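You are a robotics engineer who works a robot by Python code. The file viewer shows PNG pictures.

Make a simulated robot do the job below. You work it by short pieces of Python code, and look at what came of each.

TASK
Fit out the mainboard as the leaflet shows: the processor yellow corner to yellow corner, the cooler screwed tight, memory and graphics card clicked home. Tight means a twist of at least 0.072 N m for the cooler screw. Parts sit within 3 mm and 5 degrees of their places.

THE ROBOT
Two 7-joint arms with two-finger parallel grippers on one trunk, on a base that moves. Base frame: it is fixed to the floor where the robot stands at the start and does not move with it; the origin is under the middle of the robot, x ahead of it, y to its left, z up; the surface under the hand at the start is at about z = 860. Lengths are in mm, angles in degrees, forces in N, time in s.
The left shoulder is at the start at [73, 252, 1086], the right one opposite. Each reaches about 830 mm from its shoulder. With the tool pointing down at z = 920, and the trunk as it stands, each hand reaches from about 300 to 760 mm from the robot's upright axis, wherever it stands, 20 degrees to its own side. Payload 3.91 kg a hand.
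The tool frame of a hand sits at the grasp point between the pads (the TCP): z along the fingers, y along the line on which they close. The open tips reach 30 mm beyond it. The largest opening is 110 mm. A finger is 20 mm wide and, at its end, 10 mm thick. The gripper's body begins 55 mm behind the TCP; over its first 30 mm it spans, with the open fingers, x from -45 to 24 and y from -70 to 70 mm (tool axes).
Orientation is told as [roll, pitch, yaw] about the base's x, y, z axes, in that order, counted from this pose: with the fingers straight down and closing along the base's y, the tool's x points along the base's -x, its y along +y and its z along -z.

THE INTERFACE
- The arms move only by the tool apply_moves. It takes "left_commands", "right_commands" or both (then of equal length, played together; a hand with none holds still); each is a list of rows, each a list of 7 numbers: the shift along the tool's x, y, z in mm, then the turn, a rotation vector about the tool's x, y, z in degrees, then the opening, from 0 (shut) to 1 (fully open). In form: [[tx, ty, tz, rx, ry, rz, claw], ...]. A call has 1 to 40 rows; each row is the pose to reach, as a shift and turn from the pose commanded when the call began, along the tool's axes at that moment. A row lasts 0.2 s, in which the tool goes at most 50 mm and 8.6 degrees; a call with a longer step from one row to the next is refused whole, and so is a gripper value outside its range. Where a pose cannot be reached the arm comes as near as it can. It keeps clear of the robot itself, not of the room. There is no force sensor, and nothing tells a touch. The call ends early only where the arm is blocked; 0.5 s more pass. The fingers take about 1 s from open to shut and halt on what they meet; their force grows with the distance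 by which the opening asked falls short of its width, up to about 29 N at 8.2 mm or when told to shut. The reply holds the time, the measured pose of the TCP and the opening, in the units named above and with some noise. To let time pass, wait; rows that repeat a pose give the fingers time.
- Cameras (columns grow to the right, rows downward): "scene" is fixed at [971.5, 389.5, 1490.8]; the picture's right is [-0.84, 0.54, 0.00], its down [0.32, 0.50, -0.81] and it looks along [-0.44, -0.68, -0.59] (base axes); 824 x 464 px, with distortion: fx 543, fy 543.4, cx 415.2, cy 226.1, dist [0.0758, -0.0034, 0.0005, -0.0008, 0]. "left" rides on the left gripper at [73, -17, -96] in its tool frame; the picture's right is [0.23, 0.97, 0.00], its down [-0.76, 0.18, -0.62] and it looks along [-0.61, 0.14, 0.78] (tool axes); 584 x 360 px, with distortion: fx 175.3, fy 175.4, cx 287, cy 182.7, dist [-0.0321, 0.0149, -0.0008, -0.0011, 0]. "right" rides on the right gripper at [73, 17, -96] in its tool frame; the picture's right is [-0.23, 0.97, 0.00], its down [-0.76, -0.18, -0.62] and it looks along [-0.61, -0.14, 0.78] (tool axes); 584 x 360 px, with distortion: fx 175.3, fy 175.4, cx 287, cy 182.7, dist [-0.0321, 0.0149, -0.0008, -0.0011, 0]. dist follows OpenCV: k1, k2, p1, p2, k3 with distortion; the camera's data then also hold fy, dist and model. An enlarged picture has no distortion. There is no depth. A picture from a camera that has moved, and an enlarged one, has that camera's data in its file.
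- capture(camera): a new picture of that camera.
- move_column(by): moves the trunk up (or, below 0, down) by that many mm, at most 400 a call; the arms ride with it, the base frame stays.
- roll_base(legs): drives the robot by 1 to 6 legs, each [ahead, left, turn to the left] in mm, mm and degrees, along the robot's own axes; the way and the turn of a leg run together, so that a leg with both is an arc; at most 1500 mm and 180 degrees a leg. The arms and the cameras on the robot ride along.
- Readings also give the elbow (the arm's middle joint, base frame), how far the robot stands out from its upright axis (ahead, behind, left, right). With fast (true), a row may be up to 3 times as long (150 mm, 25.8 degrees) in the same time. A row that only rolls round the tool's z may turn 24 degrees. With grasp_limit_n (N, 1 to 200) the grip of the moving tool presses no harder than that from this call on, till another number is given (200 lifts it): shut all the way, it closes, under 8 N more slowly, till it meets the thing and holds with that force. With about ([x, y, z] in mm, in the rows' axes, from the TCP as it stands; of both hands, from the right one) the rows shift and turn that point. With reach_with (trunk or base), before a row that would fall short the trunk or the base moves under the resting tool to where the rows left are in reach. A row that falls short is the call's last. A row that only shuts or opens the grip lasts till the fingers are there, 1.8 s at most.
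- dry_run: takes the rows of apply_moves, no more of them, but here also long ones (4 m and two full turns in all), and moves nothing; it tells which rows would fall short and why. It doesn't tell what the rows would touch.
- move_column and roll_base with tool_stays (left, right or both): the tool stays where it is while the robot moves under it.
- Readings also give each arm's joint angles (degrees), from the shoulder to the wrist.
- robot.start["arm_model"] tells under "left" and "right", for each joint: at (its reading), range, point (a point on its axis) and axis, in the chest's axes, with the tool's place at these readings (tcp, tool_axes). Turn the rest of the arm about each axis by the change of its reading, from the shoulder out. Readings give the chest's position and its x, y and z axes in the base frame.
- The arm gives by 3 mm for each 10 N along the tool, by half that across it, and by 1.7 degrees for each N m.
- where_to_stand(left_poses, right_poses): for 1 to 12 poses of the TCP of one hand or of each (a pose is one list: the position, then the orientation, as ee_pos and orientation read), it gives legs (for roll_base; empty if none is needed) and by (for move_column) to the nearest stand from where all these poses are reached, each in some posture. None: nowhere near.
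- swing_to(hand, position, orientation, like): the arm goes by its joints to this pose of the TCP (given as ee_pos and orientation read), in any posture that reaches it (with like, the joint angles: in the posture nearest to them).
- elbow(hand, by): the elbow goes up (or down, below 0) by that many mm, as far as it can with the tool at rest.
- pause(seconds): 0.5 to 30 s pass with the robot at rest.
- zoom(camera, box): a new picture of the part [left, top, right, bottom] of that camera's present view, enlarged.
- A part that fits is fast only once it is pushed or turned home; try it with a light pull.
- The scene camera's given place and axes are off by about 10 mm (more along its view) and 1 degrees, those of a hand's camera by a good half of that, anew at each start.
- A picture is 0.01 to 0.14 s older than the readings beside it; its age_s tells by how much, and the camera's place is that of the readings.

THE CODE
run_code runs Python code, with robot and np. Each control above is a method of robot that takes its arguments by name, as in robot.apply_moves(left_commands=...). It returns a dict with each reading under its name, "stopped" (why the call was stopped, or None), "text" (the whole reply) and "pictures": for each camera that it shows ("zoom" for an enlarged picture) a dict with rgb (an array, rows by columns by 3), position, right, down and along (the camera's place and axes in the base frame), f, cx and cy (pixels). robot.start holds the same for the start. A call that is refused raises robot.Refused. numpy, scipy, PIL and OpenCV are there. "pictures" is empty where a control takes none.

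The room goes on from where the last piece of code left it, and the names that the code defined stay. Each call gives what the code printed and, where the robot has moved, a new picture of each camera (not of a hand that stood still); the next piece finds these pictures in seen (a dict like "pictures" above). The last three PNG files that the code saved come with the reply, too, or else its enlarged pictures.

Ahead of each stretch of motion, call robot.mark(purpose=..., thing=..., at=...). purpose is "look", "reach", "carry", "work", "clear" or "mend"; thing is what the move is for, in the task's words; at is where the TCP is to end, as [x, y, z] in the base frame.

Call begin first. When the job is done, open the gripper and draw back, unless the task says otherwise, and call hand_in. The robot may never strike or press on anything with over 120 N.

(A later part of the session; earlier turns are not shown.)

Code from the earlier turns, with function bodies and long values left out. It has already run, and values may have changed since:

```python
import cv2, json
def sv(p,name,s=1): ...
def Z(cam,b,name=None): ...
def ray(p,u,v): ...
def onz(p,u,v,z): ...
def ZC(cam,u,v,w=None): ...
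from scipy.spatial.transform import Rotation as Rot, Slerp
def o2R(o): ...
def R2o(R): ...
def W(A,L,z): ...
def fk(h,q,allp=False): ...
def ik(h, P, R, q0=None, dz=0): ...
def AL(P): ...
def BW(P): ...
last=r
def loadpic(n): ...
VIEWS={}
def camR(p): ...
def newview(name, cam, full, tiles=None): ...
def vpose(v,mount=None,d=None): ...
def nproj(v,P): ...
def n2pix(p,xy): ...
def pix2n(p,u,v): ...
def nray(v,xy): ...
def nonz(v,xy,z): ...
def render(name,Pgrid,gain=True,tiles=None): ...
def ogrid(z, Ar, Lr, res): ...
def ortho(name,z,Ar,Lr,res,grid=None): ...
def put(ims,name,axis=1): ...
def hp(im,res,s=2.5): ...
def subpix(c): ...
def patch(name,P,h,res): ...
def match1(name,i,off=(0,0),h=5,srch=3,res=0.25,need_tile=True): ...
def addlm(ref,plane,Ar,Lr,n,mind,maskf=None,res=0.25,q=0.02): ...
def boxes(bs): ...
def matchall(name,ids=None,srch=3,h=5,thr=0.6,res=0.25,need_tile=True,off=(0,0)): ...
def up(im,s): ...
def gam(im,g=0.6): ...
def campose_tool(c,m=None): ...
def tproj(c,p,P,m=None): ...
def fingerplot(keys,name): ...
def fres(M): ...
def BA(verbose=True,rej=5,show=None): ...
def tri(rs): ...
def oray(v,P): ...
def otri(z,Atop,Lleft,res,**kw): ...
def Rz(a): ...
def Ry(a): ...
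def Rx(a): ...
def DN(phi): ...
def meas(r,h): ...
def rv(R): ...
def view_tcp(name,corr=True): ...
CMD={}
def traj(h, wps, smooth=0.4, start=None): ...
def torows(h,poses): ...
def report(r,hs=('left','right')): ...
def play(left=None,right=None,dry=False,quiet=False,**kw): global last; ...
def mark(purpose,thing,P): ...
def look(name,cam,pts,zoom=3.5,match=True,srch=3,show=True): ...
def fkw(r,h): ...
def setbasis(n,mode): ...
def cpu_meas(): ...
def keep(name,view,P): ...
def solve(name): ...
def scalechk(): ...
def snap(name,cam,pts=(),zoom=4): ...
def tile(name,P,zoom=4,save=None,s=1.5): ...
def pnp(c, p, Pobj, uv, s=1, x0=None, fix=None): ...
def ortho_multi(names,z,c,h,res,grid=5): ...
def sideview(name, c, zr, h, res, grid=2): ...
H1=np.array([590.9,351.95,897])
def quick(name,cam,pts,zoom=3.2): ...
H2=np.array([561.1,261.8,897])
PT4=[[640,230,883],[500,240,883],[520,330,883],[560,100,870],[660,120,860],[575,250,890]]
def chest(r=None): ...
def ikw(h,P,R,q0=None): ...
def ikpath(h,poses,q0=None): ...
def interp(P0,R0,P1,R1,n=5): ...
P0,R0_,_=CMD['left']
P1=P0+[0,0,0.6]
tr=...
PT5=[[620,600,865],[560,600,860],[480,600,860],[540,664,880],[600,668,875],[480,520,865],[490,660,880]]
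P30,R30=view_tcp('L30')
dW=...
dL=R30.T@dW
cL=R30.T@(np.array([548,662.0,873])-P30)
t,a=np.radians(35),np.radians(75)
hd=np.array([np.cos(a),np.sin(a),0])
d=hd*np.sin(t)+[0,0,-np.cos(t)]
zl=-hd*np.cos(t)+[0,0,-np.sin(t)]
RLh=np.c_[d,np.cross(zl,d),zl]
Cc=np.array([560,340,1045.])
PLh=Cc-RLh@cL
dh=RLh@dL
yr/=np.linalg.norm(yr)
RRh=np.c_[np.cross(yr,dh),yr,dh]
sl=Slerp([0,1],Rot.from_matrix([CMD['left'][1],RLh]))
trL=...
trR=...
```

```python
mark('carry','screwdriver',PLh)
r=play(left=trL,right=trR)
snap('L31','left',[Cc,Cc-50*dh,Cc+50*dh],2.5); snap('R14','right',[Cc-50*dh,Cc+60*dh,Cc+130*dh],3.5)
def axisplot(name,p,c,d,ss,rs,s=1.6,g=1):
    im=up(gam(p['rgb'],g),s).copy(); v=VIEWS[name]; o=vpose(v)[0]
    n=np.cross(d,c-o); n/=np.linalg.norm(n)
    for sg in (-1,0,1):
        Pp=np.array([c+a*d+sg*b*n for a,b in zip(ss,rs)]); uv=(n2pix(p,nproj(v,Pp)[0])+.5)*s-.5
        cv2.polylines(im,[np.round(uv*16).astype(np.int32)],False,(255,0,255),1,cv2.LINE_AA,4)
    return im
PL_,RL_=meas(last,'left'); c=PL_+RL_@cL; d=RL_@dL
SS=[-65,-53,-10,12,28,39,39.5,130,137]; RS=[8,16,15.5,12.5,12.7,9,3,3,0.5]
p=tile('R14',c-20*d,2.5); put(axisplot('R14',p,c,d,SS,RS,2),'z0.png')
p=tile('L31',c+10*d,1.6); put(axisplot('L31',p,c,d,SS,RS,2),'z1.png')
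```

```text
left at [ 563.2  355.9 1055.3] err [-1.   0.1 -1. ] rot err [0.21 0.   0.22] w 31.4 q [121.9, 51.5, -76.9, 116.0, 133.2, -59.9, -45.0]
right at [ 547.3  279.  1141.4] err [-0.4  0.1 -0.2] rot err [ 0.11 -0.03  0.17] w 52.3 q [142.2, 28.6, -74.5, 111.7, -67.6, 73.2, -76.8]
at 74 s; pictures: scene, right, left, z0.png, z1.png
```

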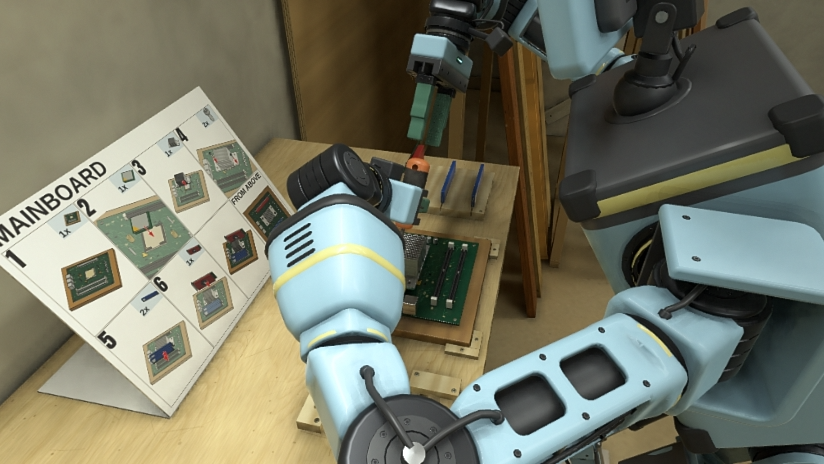

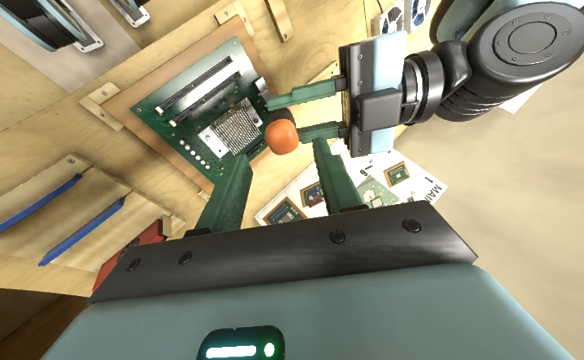

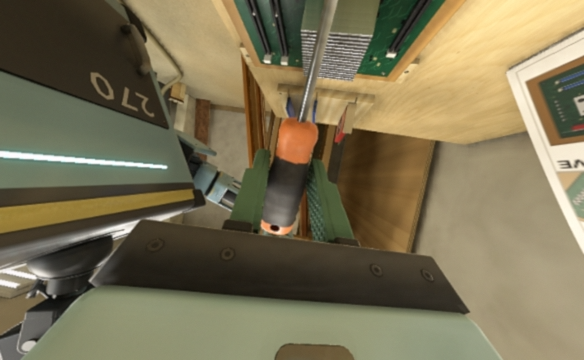

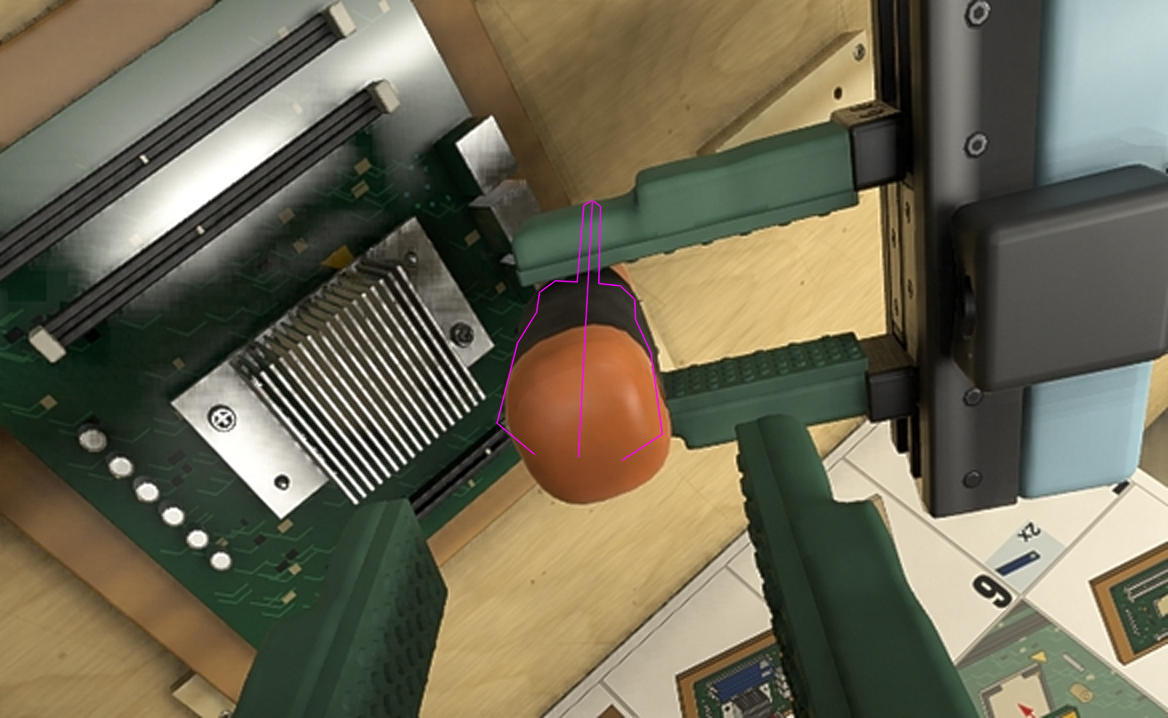

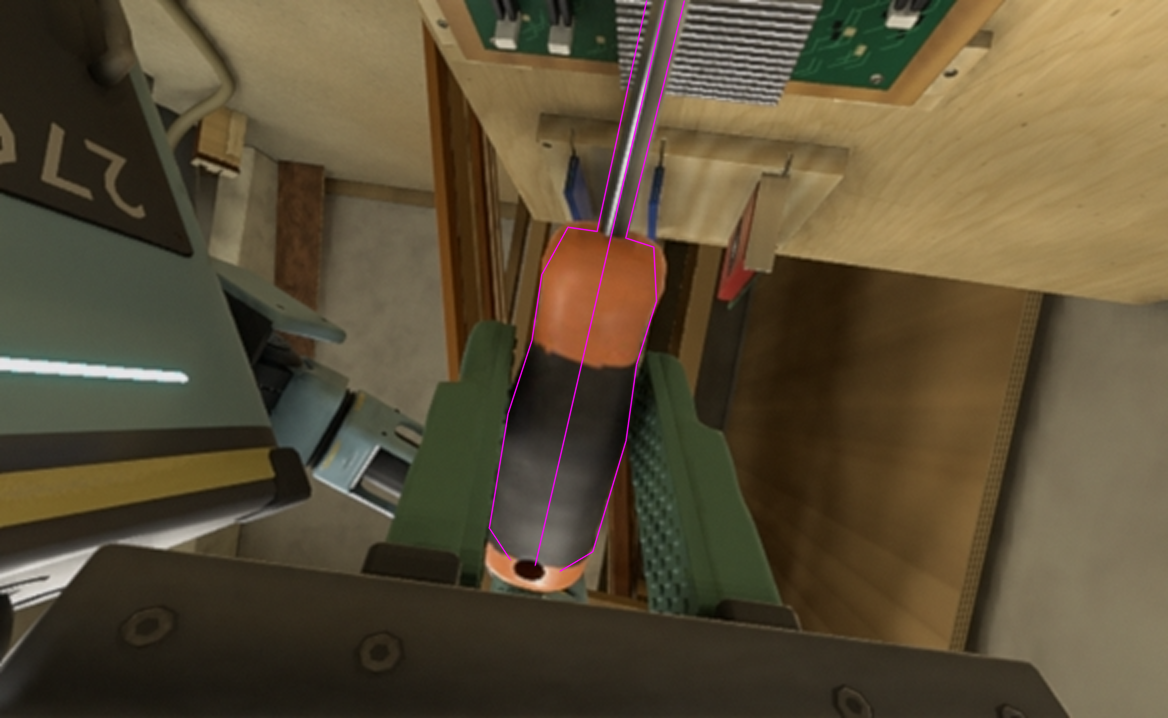

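```python
Pr=Cc-40*dh+np.array([-0.6,0,-0.7])+yr*0.9
mark('reach','screwdriver',Pr)
r=play(right=traj('right',[(Pr-15*dh,None,50,110),(Pr,None,48,50)],smooth=0.4)+[(Pr,RRh,0)])
report(r)
snap('R15','right',[],3.5); PL_,RL_=meas(last,'left'); c=PL_+RL_@cL; d=RL_@dL
p=tile('R15',c+10*d,2.5); put(axisplot('R15',p,c,d,SS,RS,2),'z0.png')
```

```text
right at [ 555.2  319.1 1078.6] err [-0.2 -0.4  0.2] rot err [ 0.21 -0.05  0.27] w 28.6 q [136.6, 23.7, -80.7, 113.3, -77.5, 66.1, -73.2]
left at [ 563.4  355.7 1055. ] err [-0.8 -0.1 -1.3] rot err [0.22 0.06 0.14] w 31.4 q [119.1, 51.2, -75.0, 116.0, 131.5, -60.6, -44.5]
right at [ 555.2  319.1 1078.6] err [-0.2 -0.4  0.2] rot err [ 0.21 -0.05  0.27] w 28.6 q [136.6, 23.7, -80.7, 113.3, -77.5, 66.1, -73.2]
at 77 s; pictures: scene, right, z0.png
```

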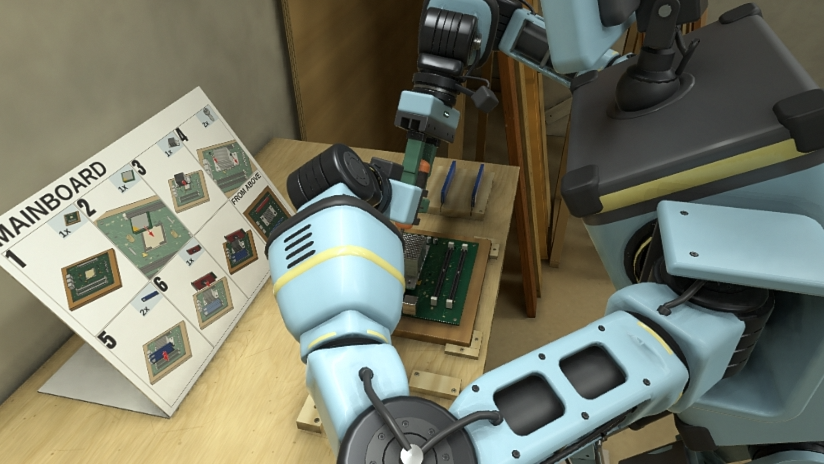

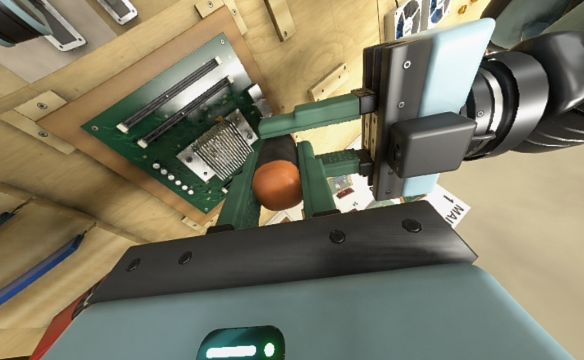

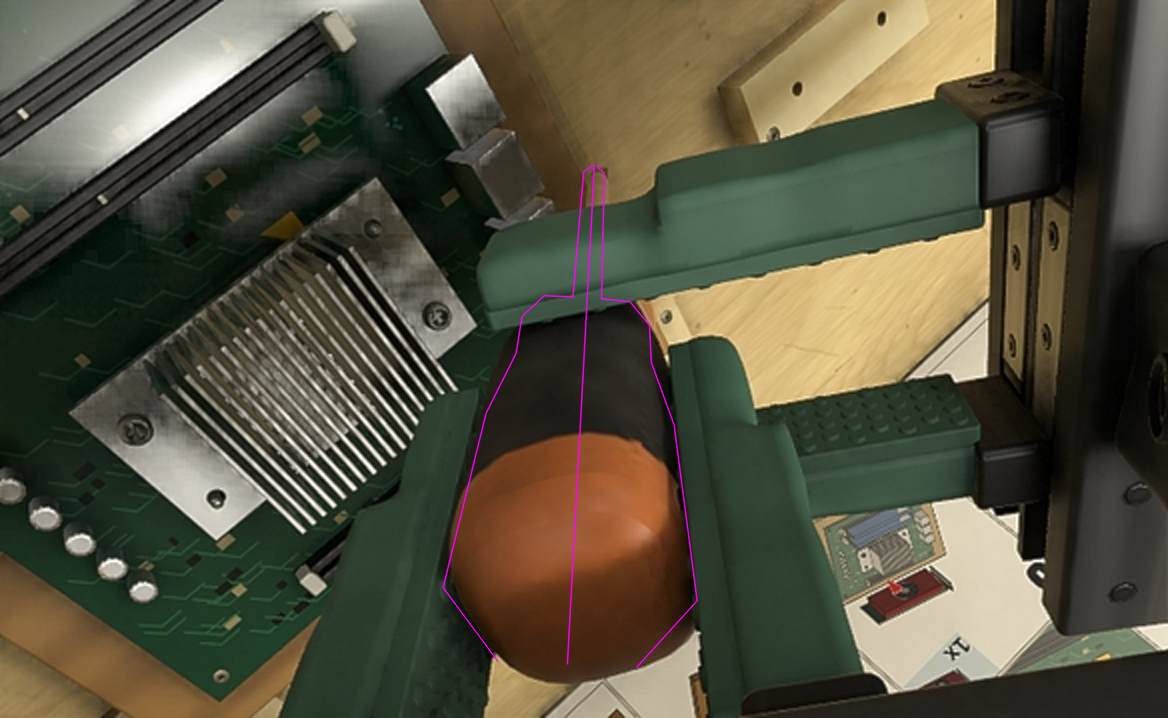

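```python
HAND={'left':[CMD['left'][0].copy(),CMD['left'][1].copy()],'right':[CMD['right'][0].copy(),CMD['right'][1].copy()]}
az=np.array([591-650,352-500,0.]); az/=np.linalg.norm(az); t=np.radians(32)
zp=az*np.sin(t)+[0,0,-np.cos(t)]; xp=-az*np.cos(t)+[0,0,-np.sin(t)]; RLp=np.c_[xp,np.cross(zp,xp),zp]; PLp=np.array([652,505,968.])
P0,R0_,_=CMD['left']
trL=[(P0,R0_,50)]
trL+=traj('left',[(P0-55*zl,None,52,130),([615,470,1060],Slerp([0,1],Rot.from_matrix([R0_,RLp]))(0.5).as_matrix(),52,170),(PLp,RLp,52,150)],smooth=0.6,start=trL[0])
for P,R,g in trL: print((P+R@[0,0,31]).round(),end=' ')
play(left=trL,dry=True)
mark('clear','screwdriver',PLp)
r=play(left=trL)
TIPD=np.array([0,0,177.]); 
Rd=DN(60); Pd=np.array([591,353,950.])-Rd@TIPD
trR=traj('right',[(Pd,Rd,0,150,38)],smooth=0.6)
print([ (P+R@TIPD).round().tolist() for P,R,g in trR])
play(right=trR,dry=True)
```

```text
[ 558.  331. 1039.] [ 558.  333. 1039.] [ 560.  342. 1046.] [ 565.  359. 1058.] [ 573.  380. 1064.] [ 586.  406. 1056.] [ 599.  432. 1044.] [ 612.  452. 1027.] [ 622.  464. 1003.] [631. 474. 979.] [640. 484. 956.] [645. 489. 943.] [646. 490. 942.] 13 rows: every row is in reach
left at [652.7 506.3 967.9] err [ 0.7  1.3 -0.1] rot err [-0.19  0.07  0.13] w 52.7 q [117.8, 54.4, -79.3, 95.3, 119.3, -86.9, -68.6]
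[[574.0, 413.0, 930.0], [572.0, 412.0, 930.0], [569.0, 409.0, 930.0], [567.0, 405.0, 931.0], [566.0, 400.0, 931.0], [565.0, 394.0, 932.0], [566.0, 388.0, 934.0], [568.0, 382.0, 936.0], [571.0, 375.0, 938.0], [575.0, 369.0, 941.0], [581.0, 362.0, 944.0], [587.0, 356.0, 948.0], [590.0, 353.0, 950.0], [591.0, 353.0, 950.0]]
14 rows: every row is in reach
at 80 s; pictures: scene, left
```

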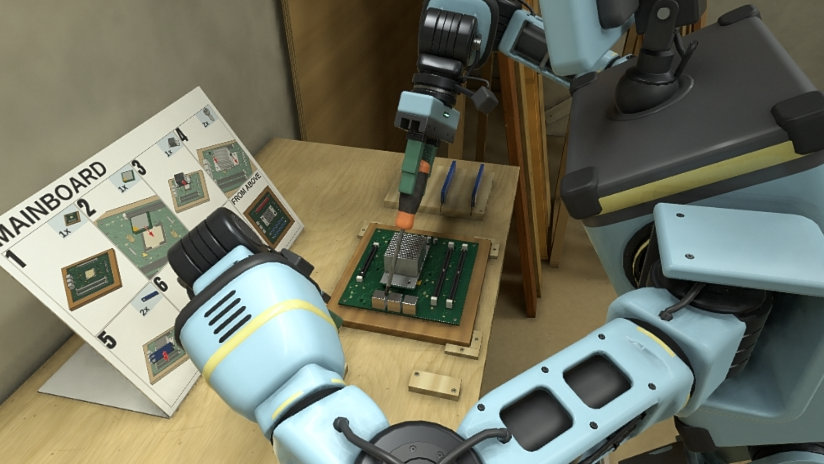

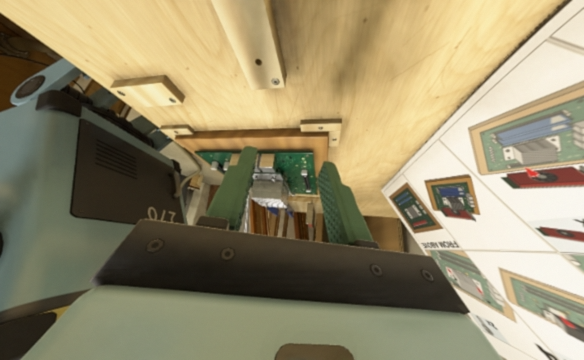

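```python
PTL=[[640,450,865],[560,480,860],[620,530,875],[640,370,883],[520,380,883],[690,450,860]]
quick('L32','left',PTL,4)
PT6=[[520,330,883],[630,330,883],[500,240,883],[630,380,883],[500,380,883],[560,480,860]]
P,R=quick('R16','right',PT6,4); tp=P+R@TIPD; print(tp)
snap('S8','scene',[],8)
ims=[tile('S8',tp+[0,0,8],12)['rgb'][:359,120:704],tile('R16',tp,12)['rgb'][:359],tile('L32',tp,10)['rgb'][:359]]
put(ims,'z0.png')
tile('S8',tp-R[:,2]*80,8); tile('S8',tp-R[:,2]*40,8)
```

```text
L32 marks 63 med 0.4 tcp [652.95 506.75 967.97] vs cmd [ 0.95  1.75 -0.03] rot [-0.2  -0.04  0.16]
R16 marks 74 med 0.27 tcp [ 555.    317.66 1078.22] vs cmd [-0.31 -1.82 -0.18] rot [ 0.06 -0.07  0.19]
[573.82277594 411.93494869 929.60221792]
at 80 s; pictures: z0.png
```

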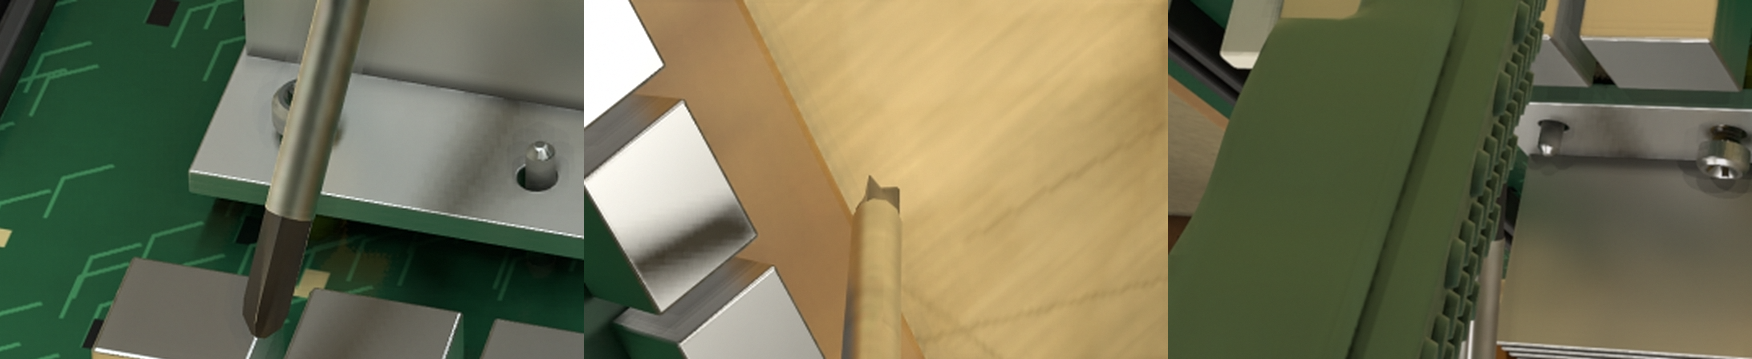

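```python
def strip(name,c,d,sr,h=8,res=0.08,grid=2,lab=10):
    o=vpose(name)[0]; n=np.cross(d,c-o); n/=np.linalg.norm(n)
    s=np.arange(sr[0],sr[1],res); u=np.arange(-h,h+res/2,res)
    G=c+s[None,:,None]*d+u[:,None,None]*n; im=render(name,G)[0].copy()
    for ss in np.arange(np.ceil(sr[0]/grid)*grid,sr[1],grid):
        x=int(round((ss-sr[0])/res))
        if abs(ss/lab-round(ss/lab))<1e-6: cv2.putText(im,'%g'%ss,(x-10,10),0,0.38,(255,0,255),1)
        for uu in (-6,-3,0,3,6): cv2.drawMarker(im,(x,int(round((uu+h)/res))),(255,0,255) if uu else (0,255,255),0,3,1)
    return im,n
tile('R16',P+R@[0,0,120],10)
out=[strip(n,P,R[:,2],(75,185)) for n in ('S8','R16')]
put([o[0] for o in out],'z0.png',0); print([(R.T@o[1]).round(3) for o in out])
```

```text
[array([ 0.911, -0.412, -0.   ]), array([ 0.289, -0.957,  0.   ])]
at 80 s; pictures: z0.png
```

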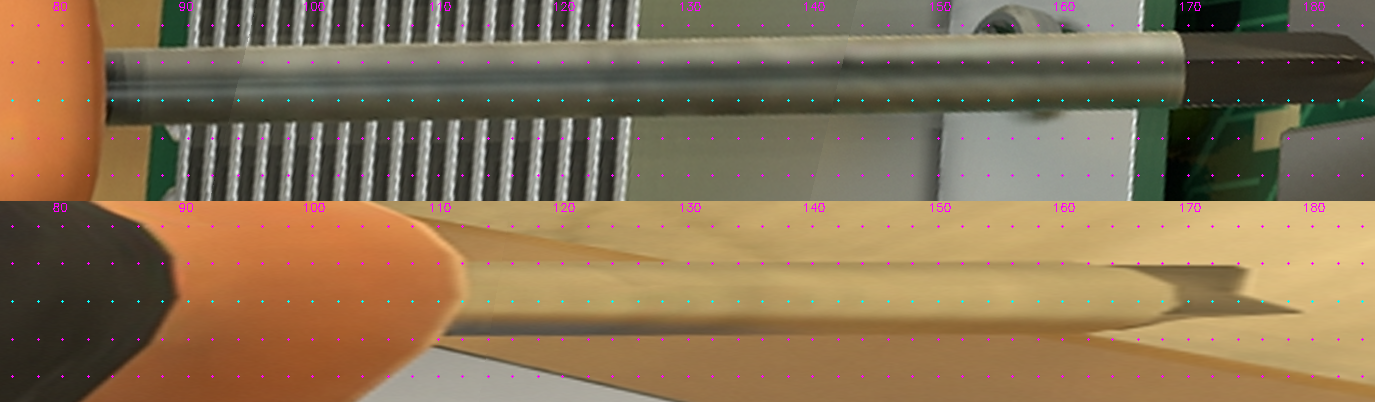

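```python
DD=np.array([-0.0203,-0.005,1.]); DD/=np.linalg.norm(DD); DC=np.array([-1.39,-0.25,90.])-DD*90
out=[strip(n,P+R@DC,R@DD,(140,192),res=0.04,grid=1,lab=5,h=6) for n in ('S8','R16')]
put([o[0] for o in out],'z0.png',0)
```

```text
at 80 s; pictures: z0.png
```

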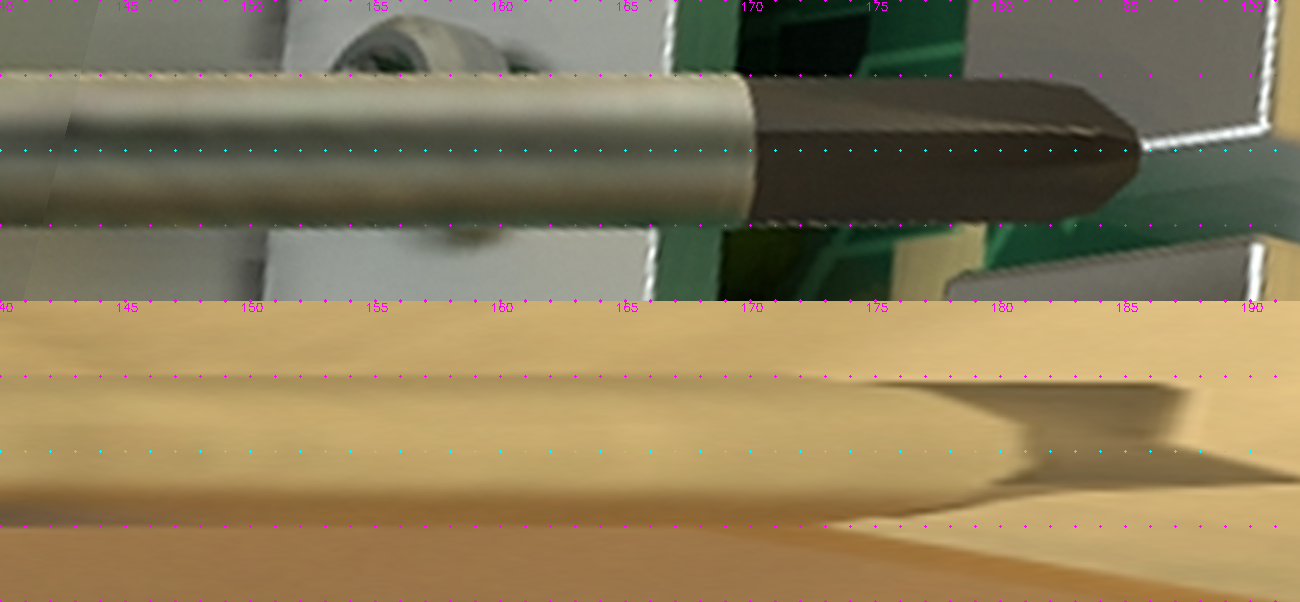

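```python
TIPD=DC+185.6*DD
for Pp in ([591,352,903],[561,262,903]): tile('R16',Pp,12)
tile('L32',[591,352,903],14)
put([ortho_multi(['L18','S7','R16','L32'],904.4,H1,7,0.04,2),ortho_multi(['R13','R16','R13','R16'],904.4,H2,7,0.04,2)],'z0.png',0)
put([sideview(n,H1,(890,912),9,0.04,1) for n in ('L32','S7')],'z1.png')
```

```text
at 80 s; pictures: z0.png, z1.png
```

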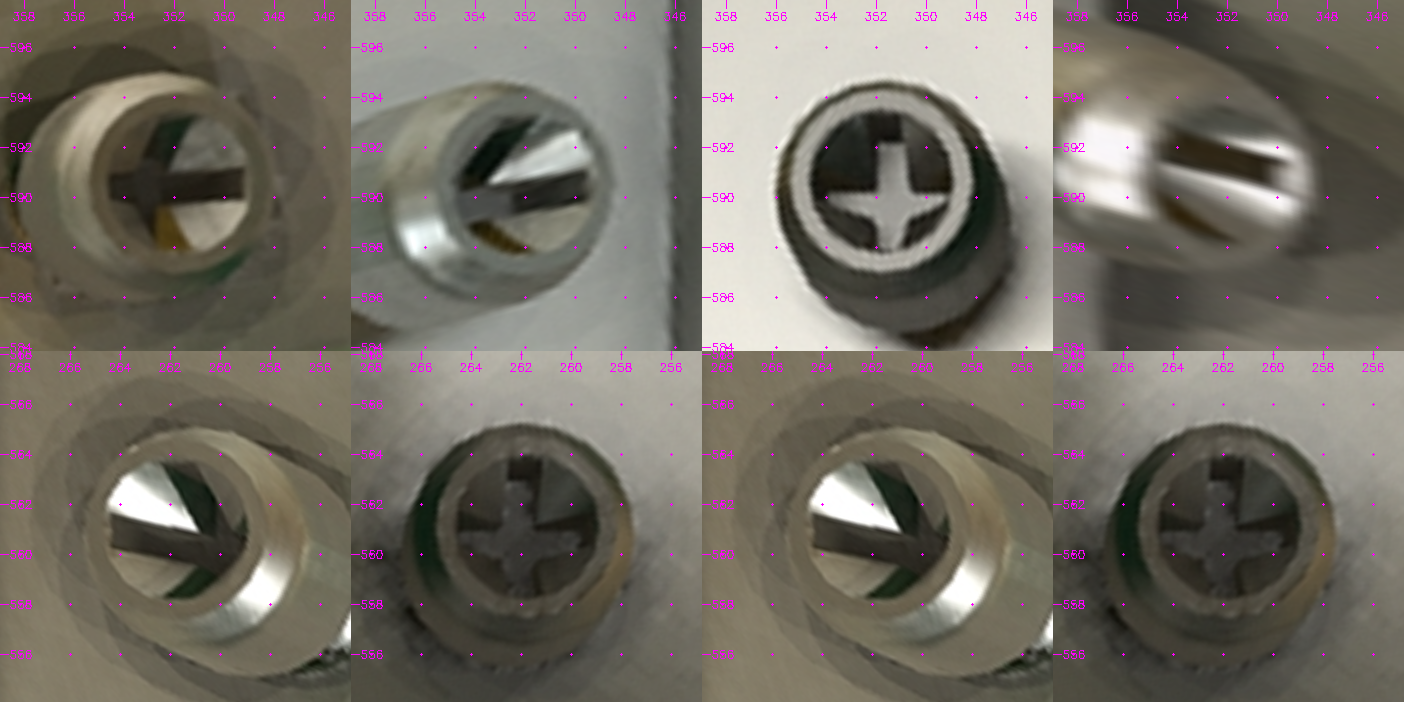

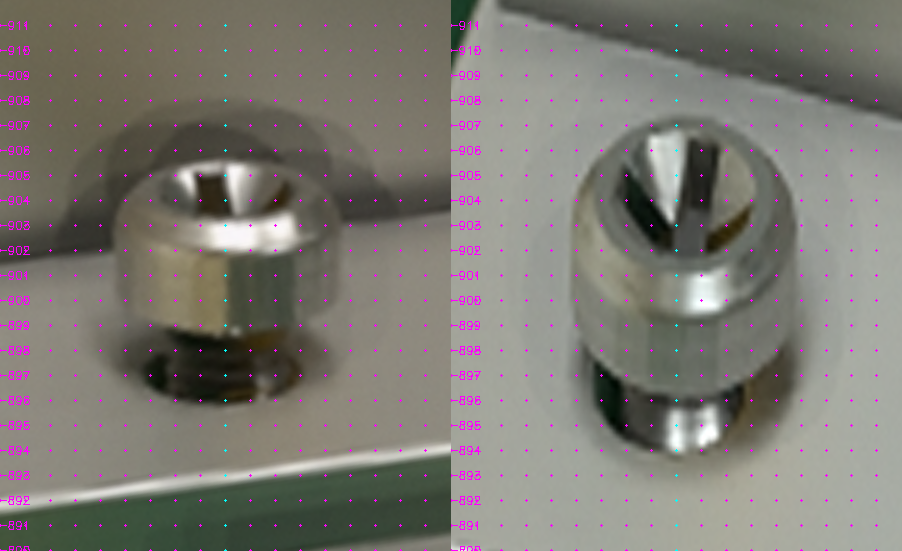

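```python
def Qof(DD):
    ax=np.cross([0,0,1.],DD); return Rot.from_rotvec(ax/np.linalg.norm(ax)*np.arccos(DD[2])).as_matrix()
def dpose(T,phi): R=DN(phi)@Qof(DD).T; return np.array(T,float)-R@TIPD,R
def tipof(P,R): return P+R@TIPD
S1=np.array([590.6,351.75,904.4]); S2=np.array([561.15,261.8,904.4])
Pa,Ra=dpose([591,358,935],-6); Pb,Rb=dpose(S1+[0,0,5],-6)
trR=traj('right',[(Pa,Ra,0,120,30),(Pb,Rb,0,50)],smooth=0.6)
print([ tipof(P,R).round().tolist() for P,R,g in trR])
play(right=trR,dry=True)
```

```text
[[578.0, 416.0, 922.0], [579.0, 412.0, 921.0], [580.0, 404.0, 920.0], [582.0, 395.0, 920.0], [584.0, 385.0, 922.0], [586.0, 375.0, 926.0], [589.0, 365.0, 930.0], [591.0, 358.0, 930.0], [591.0, 355.0, 923.0], [591.0, 353.0, 914.0], [591.0, 352.0, 910.0], [591.0, 352.0, 909.0]]
12 rows: every row is in reach
at 80 s; pictures: scene
```

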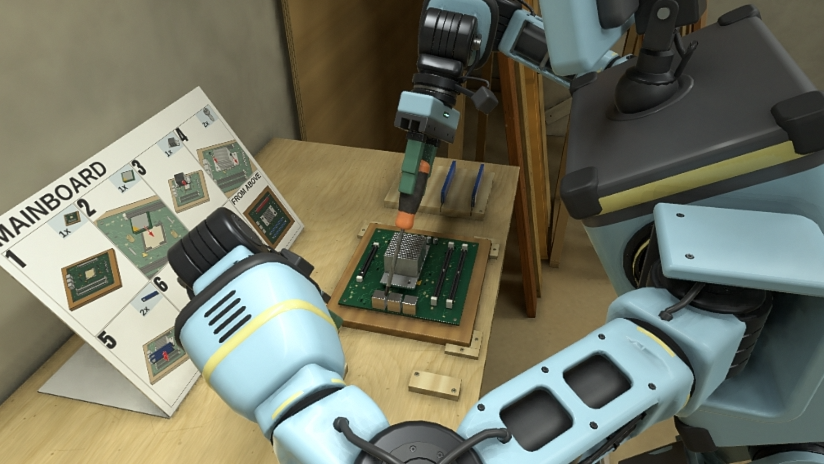

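```python
mark('carry','screwdriver',Pb)
r=play(right=trR); print([l for l in r['text'].split('\n') if 'allow' in l])
P,R=quick('R17','right',PT6,4); tp=tipof(P,R); print('tip',tp.round(2),S1)
def watch(n,c,zr=(894,920),rp=True):
    snap('Sw','scene',[c+[0,0,2]],14)
    p=tile('L32',c+[0,0,2],14); VIEWS['L32']['tiles']=[p]
    ims=[sideview(v,c,zr,9,0.05,1) for v in ('Sw','L32')]
    if rp:
        tile(n,c,14); im=ortho_multi([n],c[2],c,(zr[1]-zr[0])/2,0.05,2); ims.append(im[:ims[0].shape[0]])
    put(ims,'z0.png')
watch('R17',S1)
```

```text
right at [ 590.5  352.  1095.7] err [-0.5  0.5  0.7] rot err [ 0.21 -0.08  0.19] w 28.6 q [145.3, -0.9, -86.7, 77.7, -65.0, 97.2, -93.7]
["right joints allow a turn about the tool's z of: [280.0, -80.0]"]
R17 marks 94 med 0.27 tcp [ 590.31  351.23 1095.05] vs cmd [-0.7  -0.27  0.04] rot [ 0.35 -0.16  0.13]
tip [590.42 352.6  909.45] [590.6  351.75 904.4 ]
at 82 s; pictures: scene, right, z0.png
```

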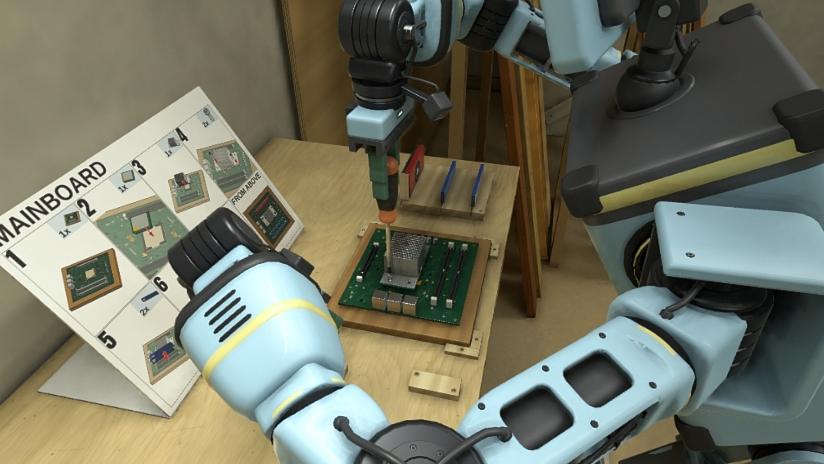

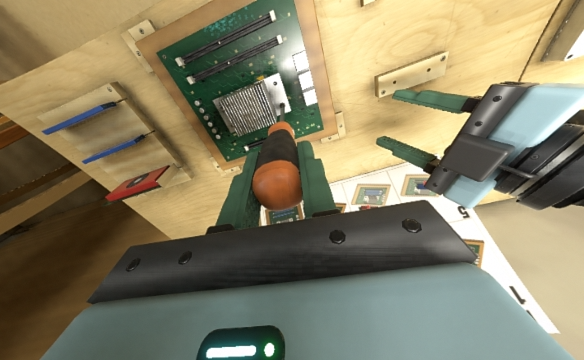

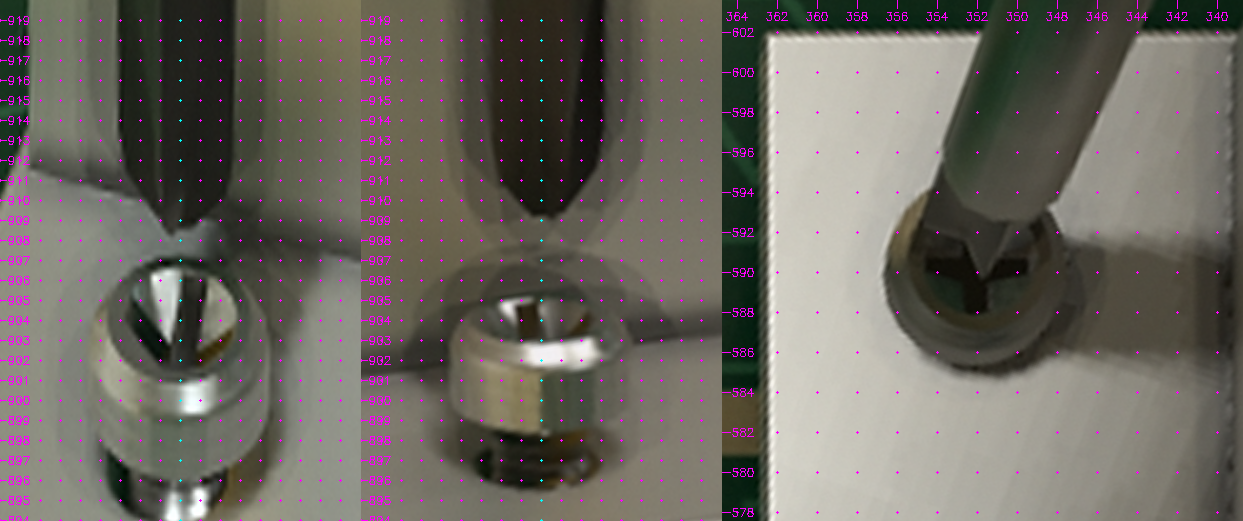

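```python
T1=np.array([590.7,351.2,0]); 
Pc_,Rc_=dpose(T1+[0,0,899.5],-6.1)
mark('work','cooler screw',Pc_)
r=play(right=traj('right',[(Pc_,Rc_,0,15)],smooth=0.2))
P,R=quick('R18','right',PT6,4); tp=tipof(P,R); print('tip',tp.round(2),S1)
watch('R18',S1)
```

```text
right at [ 591.8  349.9 1086.3] err [ 0.7 -1.1  1.2] rot err [0.13 0.12 0.19] w 28.6 q [144.4, -0.6, -87.2, 78.4, -65.5, 96.6, -93.6]
R18 marks 91 med 0.28 tcp [ 591.28  350.42 1086.5 ] vs cmd [ 0.17 -0.54  1.39] rot [0.35 0.08 0.23]
tip [590.61 351.79 900.9 ] [590.6  351.75 904.4 ]
at 84 s; pictures: scene, right, z0.png
```

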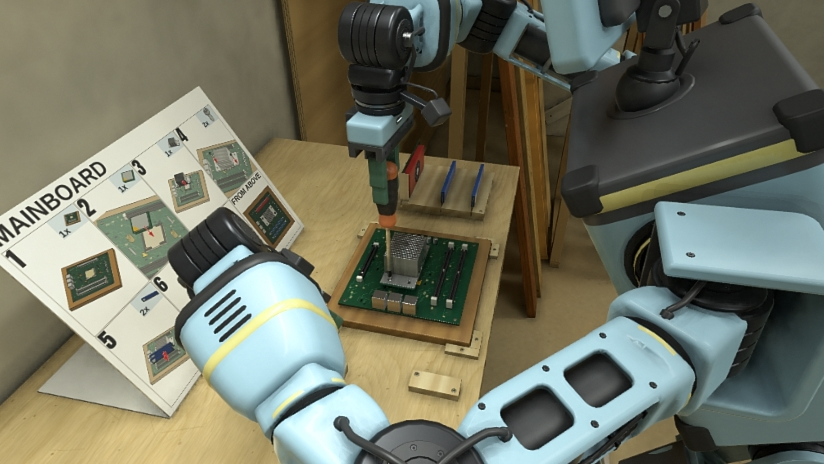

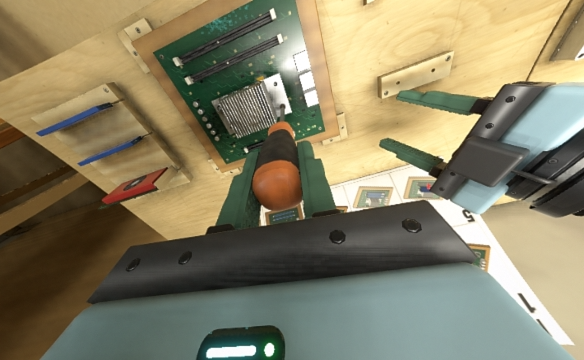

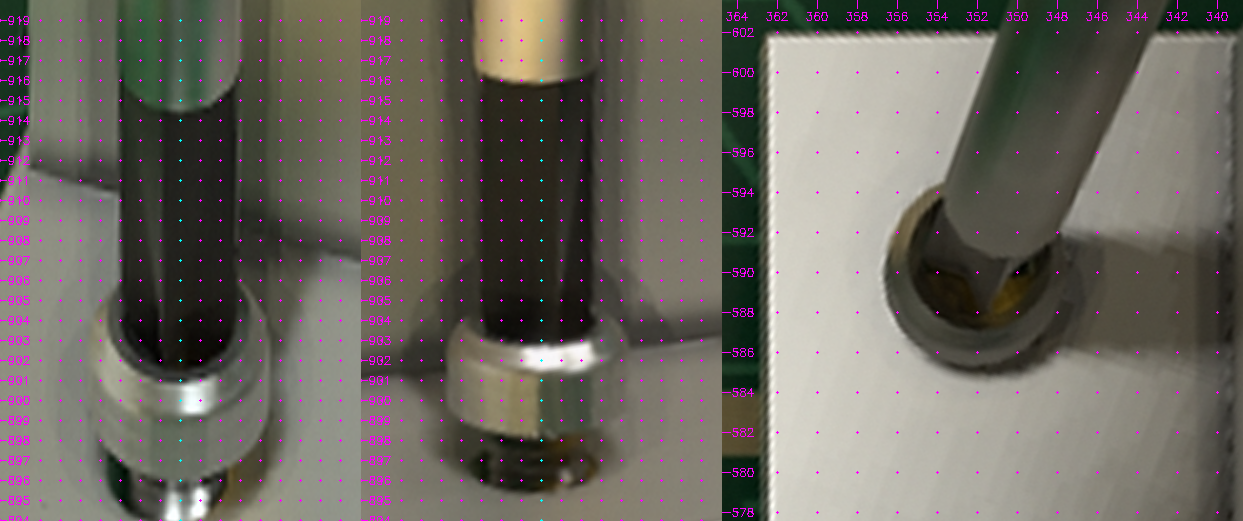

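```python
def turnrows(T,phi0,phi1,z0,z1,step=22,ramp=True):
    n=int(np.ceil(abs(phi1-phi0)/step))+(1 if ramp else 0)
    w=np.ones(n)
    if ramp and n>2: w[0]=w[-1]=0.5
    u=np.cumsum(w)/w.sum()
    return [dpose([T[0],T[1],z0+(z1-z0)*x],phi0+(phi1-phi0)*x)+(0,) for x in u]
T1=np.array([590.7,351.4,0])
tr=[dpose(T1+[0,0,898.3],-6.1)+(0,)]+turnrows(T1,-6.1,-231,898.3,897.8)
play(right=tr,dry=True)
try: r=play(right=tr)
except robot.Refused as e:
    print('refused',e); r=play(right=tr,fast=True)
PT7=[[520,330,883],[630,330,883],[630,380,883],[520,380,883],[560,470,860],[690,380,860]]
P,R=quick('R19','right',PT7,4); tp=tipof(P,R); print('tip',tp.round(2),S1,r['t'])
watch('R19',S1)
```

```text
13 rows: every row is in reach
right at [ 590.6  350.9 1086.2] err [ 0.  -1.   2.8] rot err [ 0.57  0.35 -0.1 ] w 28.6 q [155.2, -2.0, -100.6, 78.6, -54.0, 87.4, 126.6]
R19 marks 38 med 0.26 tcp [ 590.95  350.84 1085.85] vs cmd [ 0.37 -1.03  2.44] rot [ 0.37  0.15 -0.08]
tip [590.57 351.58 900.24] [590.6  351.75 904.4 ] 86.6
at 87 s; pictures: scene, right, z0.png
```

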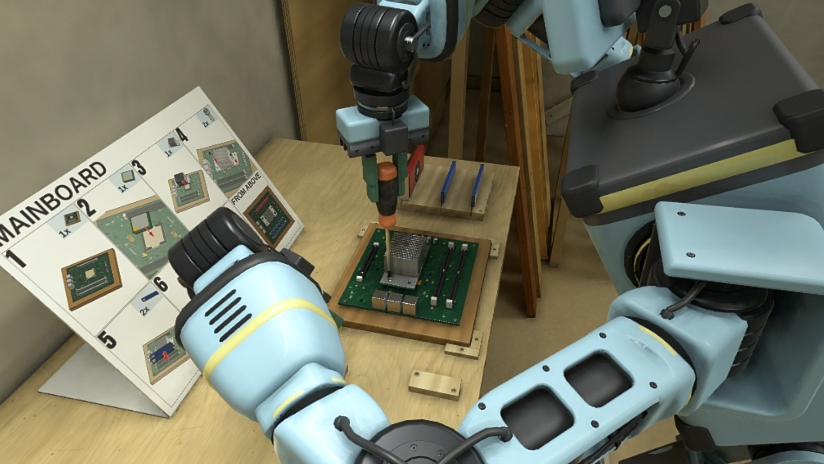

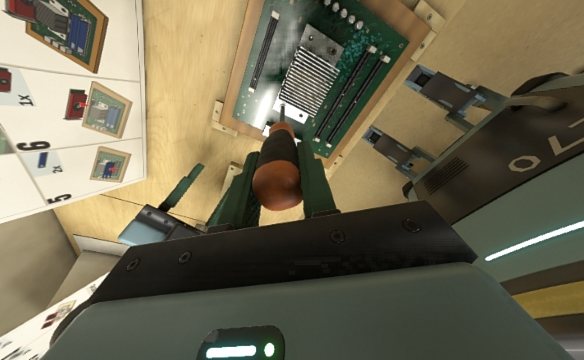

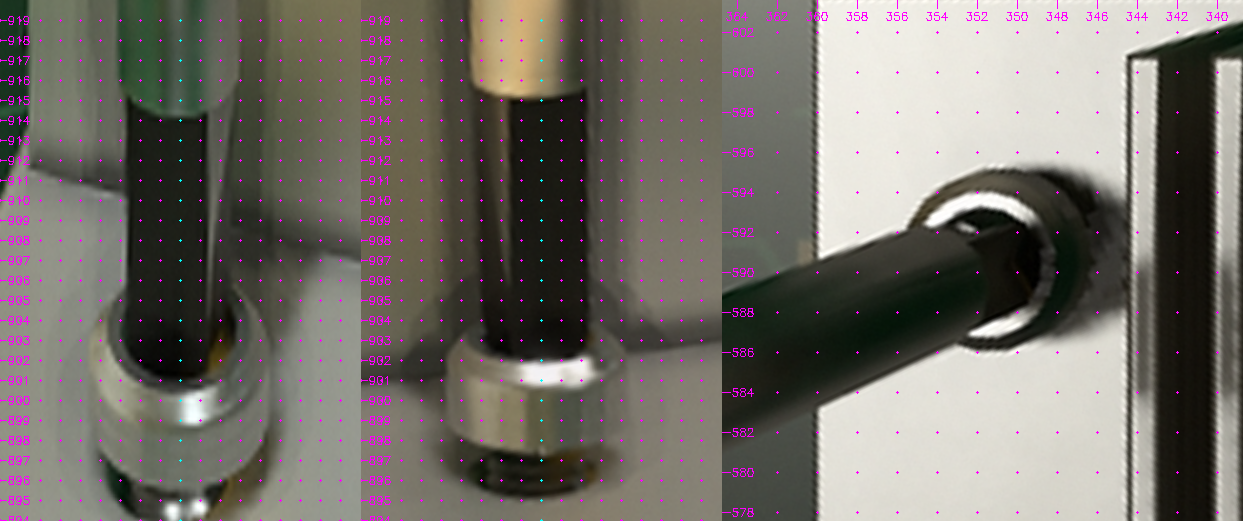

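```python
def backrows(T,phi0,phi1,ztip,press=2.2):
    # ztip: height of the seated tip
    up_=ztip+7.5
    rows=[dpose([T[0],T[1],ztip+3],phi0+0.3)+(0,),dpose([T[0],T[1],up_],phi0+0.3)+(0,)]
    rows+=turnrows(T,phi0+0.3,phi1,up_,up_-1,step=23)
    rows+=[dpose([T[0],T[1],z],phi1)+(0,) for z in (ztip+3.5,ztip+0.5,ztip-press)]
    return rows
r=play(right=backrows(T1,-231,39,900.3))
P,R=quick('R20','right',PT6,4); tp=tipof(P,R); print('tip',tp.round(2),S1,r['t'])
watch('R20',S1)
```

```text
right at [ 592.1  352.2 1086. ] err [1.  0.7 2.3] rot err [ 0.13  0.02 -0.21] w 28.6 q [139.2, -2.0, -80.2, 77.6, -72.2, 103.0, -136.2]
R20 marks 61 med 0.4 tcp [ 591.36  351.37 1086.01] vs cmd [ 0.19 -0.15  2.3 ] rot [ 0.15  0.05 -0.23]
tip [590.72 351.75 900.4 ] [590.6  351.75 904.4 ] 90.4
at 90 s; pictures: scene, right, z0.png
```

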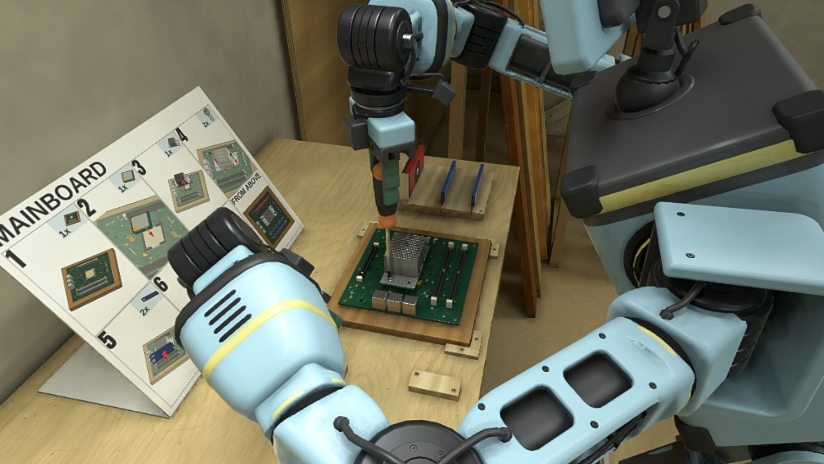

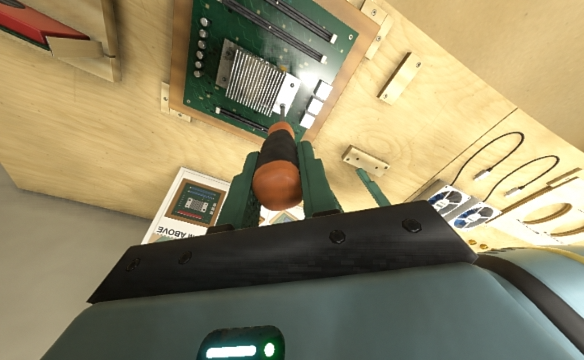

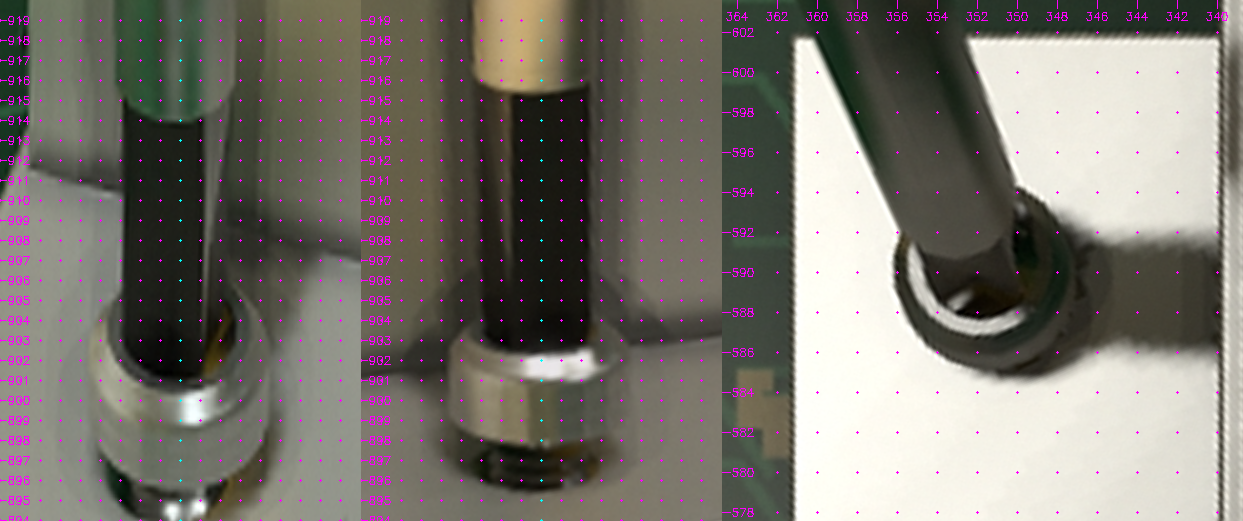

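```python
zt=900.35
for k in range(2):
    tr=turnrows(T1,39,-231,zt-2.3,zt-0.6-2.3,step=23); zt-=0.6
    tr+=backrows(T1,-231,39,zt)
    r=play(right=tr); print(tipof(*meas(r,'right')).round(1),zt)
    if r['stopped'] or tipof(*meas(r,'right'))[2]>zt+1.3: break
P,R=quick('R21','right',PT6,4); tp=tipof(P,R); print('tip',tp.round(2),zt,r['t'])
watch('R21',S1+[0,0,-1.7])
```

```text
right at [ 591.6  351.4 1085.6] err [ 0.4 -0.2  2.4] rot err [ 0.27  0.01 -0.01] w 28.6 q [140.3, -1.5, -82.4, 78.1, -70.5, 100.9, -136.8]
[591.1 352.1 900. ] 899.75
right at [ 592.8  351.8 1085.4] err [1.7 0.3 2.8] rot err [-0.06  0.26 -0.01] w 28.6 q [139.1, -2.1, -80.9, 77.4, -71.8, 102.5, -136.8]
[591.5 351.5 899.8] 899.15
R21 marks 63 med 0.47 tcp [ 591.76  351.61 1084.87] vs cmd [0.6  0.09 2.31] rot [0.   0.28 0.04]
tip [590.39 351.5  899.26] 899.15 103.2
at 103 s; pictures: scene, z0.png
```

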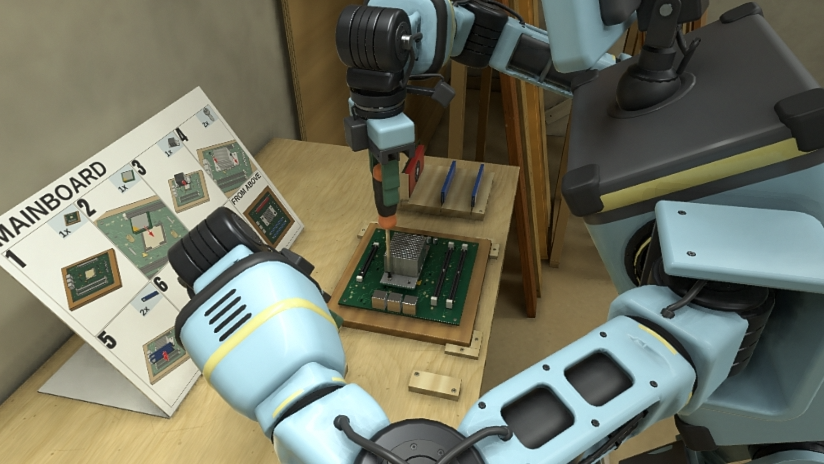

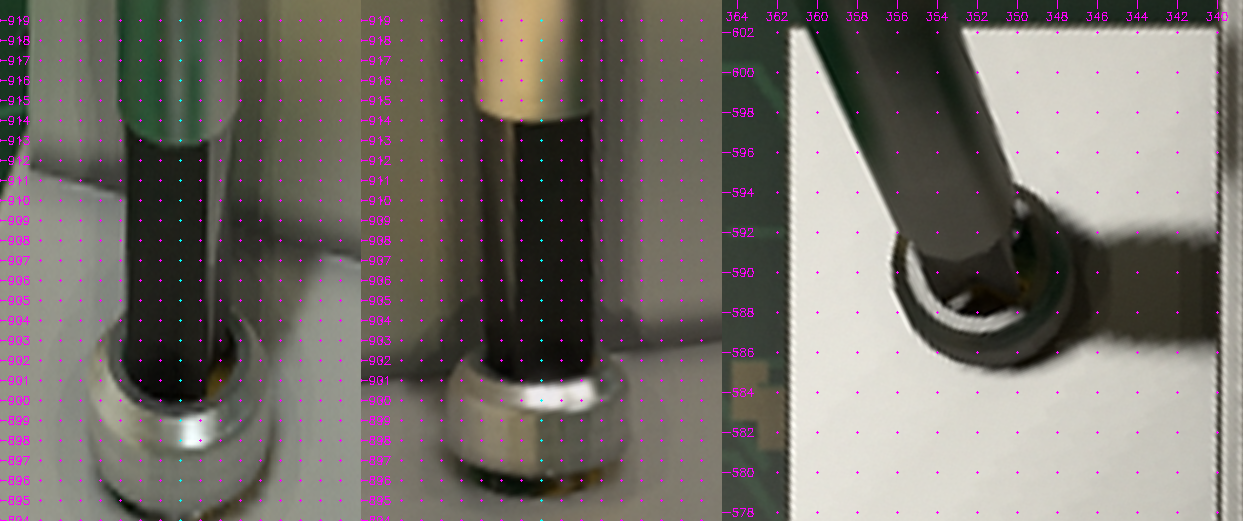

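```python
zt=899.2
tr=turnrows(T1,39,-231,zt-2.3,zt-0.6-2.3,step=23); zt-=0.6
tr+=backrows(T1,-231,39,zt,press=3)
r=play(right=tr)
P,R=quick('R22','right',PT6,4); tp=tipof(P,R); print('tip',tp.round(2),zt,r['t'])
watch('R22',S1+[0,0,-2.3],zr=(890,912))
```

```text
right at [ 590.6  352.2 1084.2] err [-0.5  0.7  3. ] rot err [ 0.04 -0.18 -0.2 ] w 28.6 q [140.2, -1.8, -81.7, 78.0, -71.1, 101.8, -136.3]
R22 marks 64 med 0.43 tcp [ 590.18  351.41 1084.27] vs cmd [-0.98 -0.11  3.06] rot [ 0.03 -0.2  -0.16]
tip [590.37 351.4  898.66] 898.6 109.9
at 110 s; pictures: scene, z0.png
```

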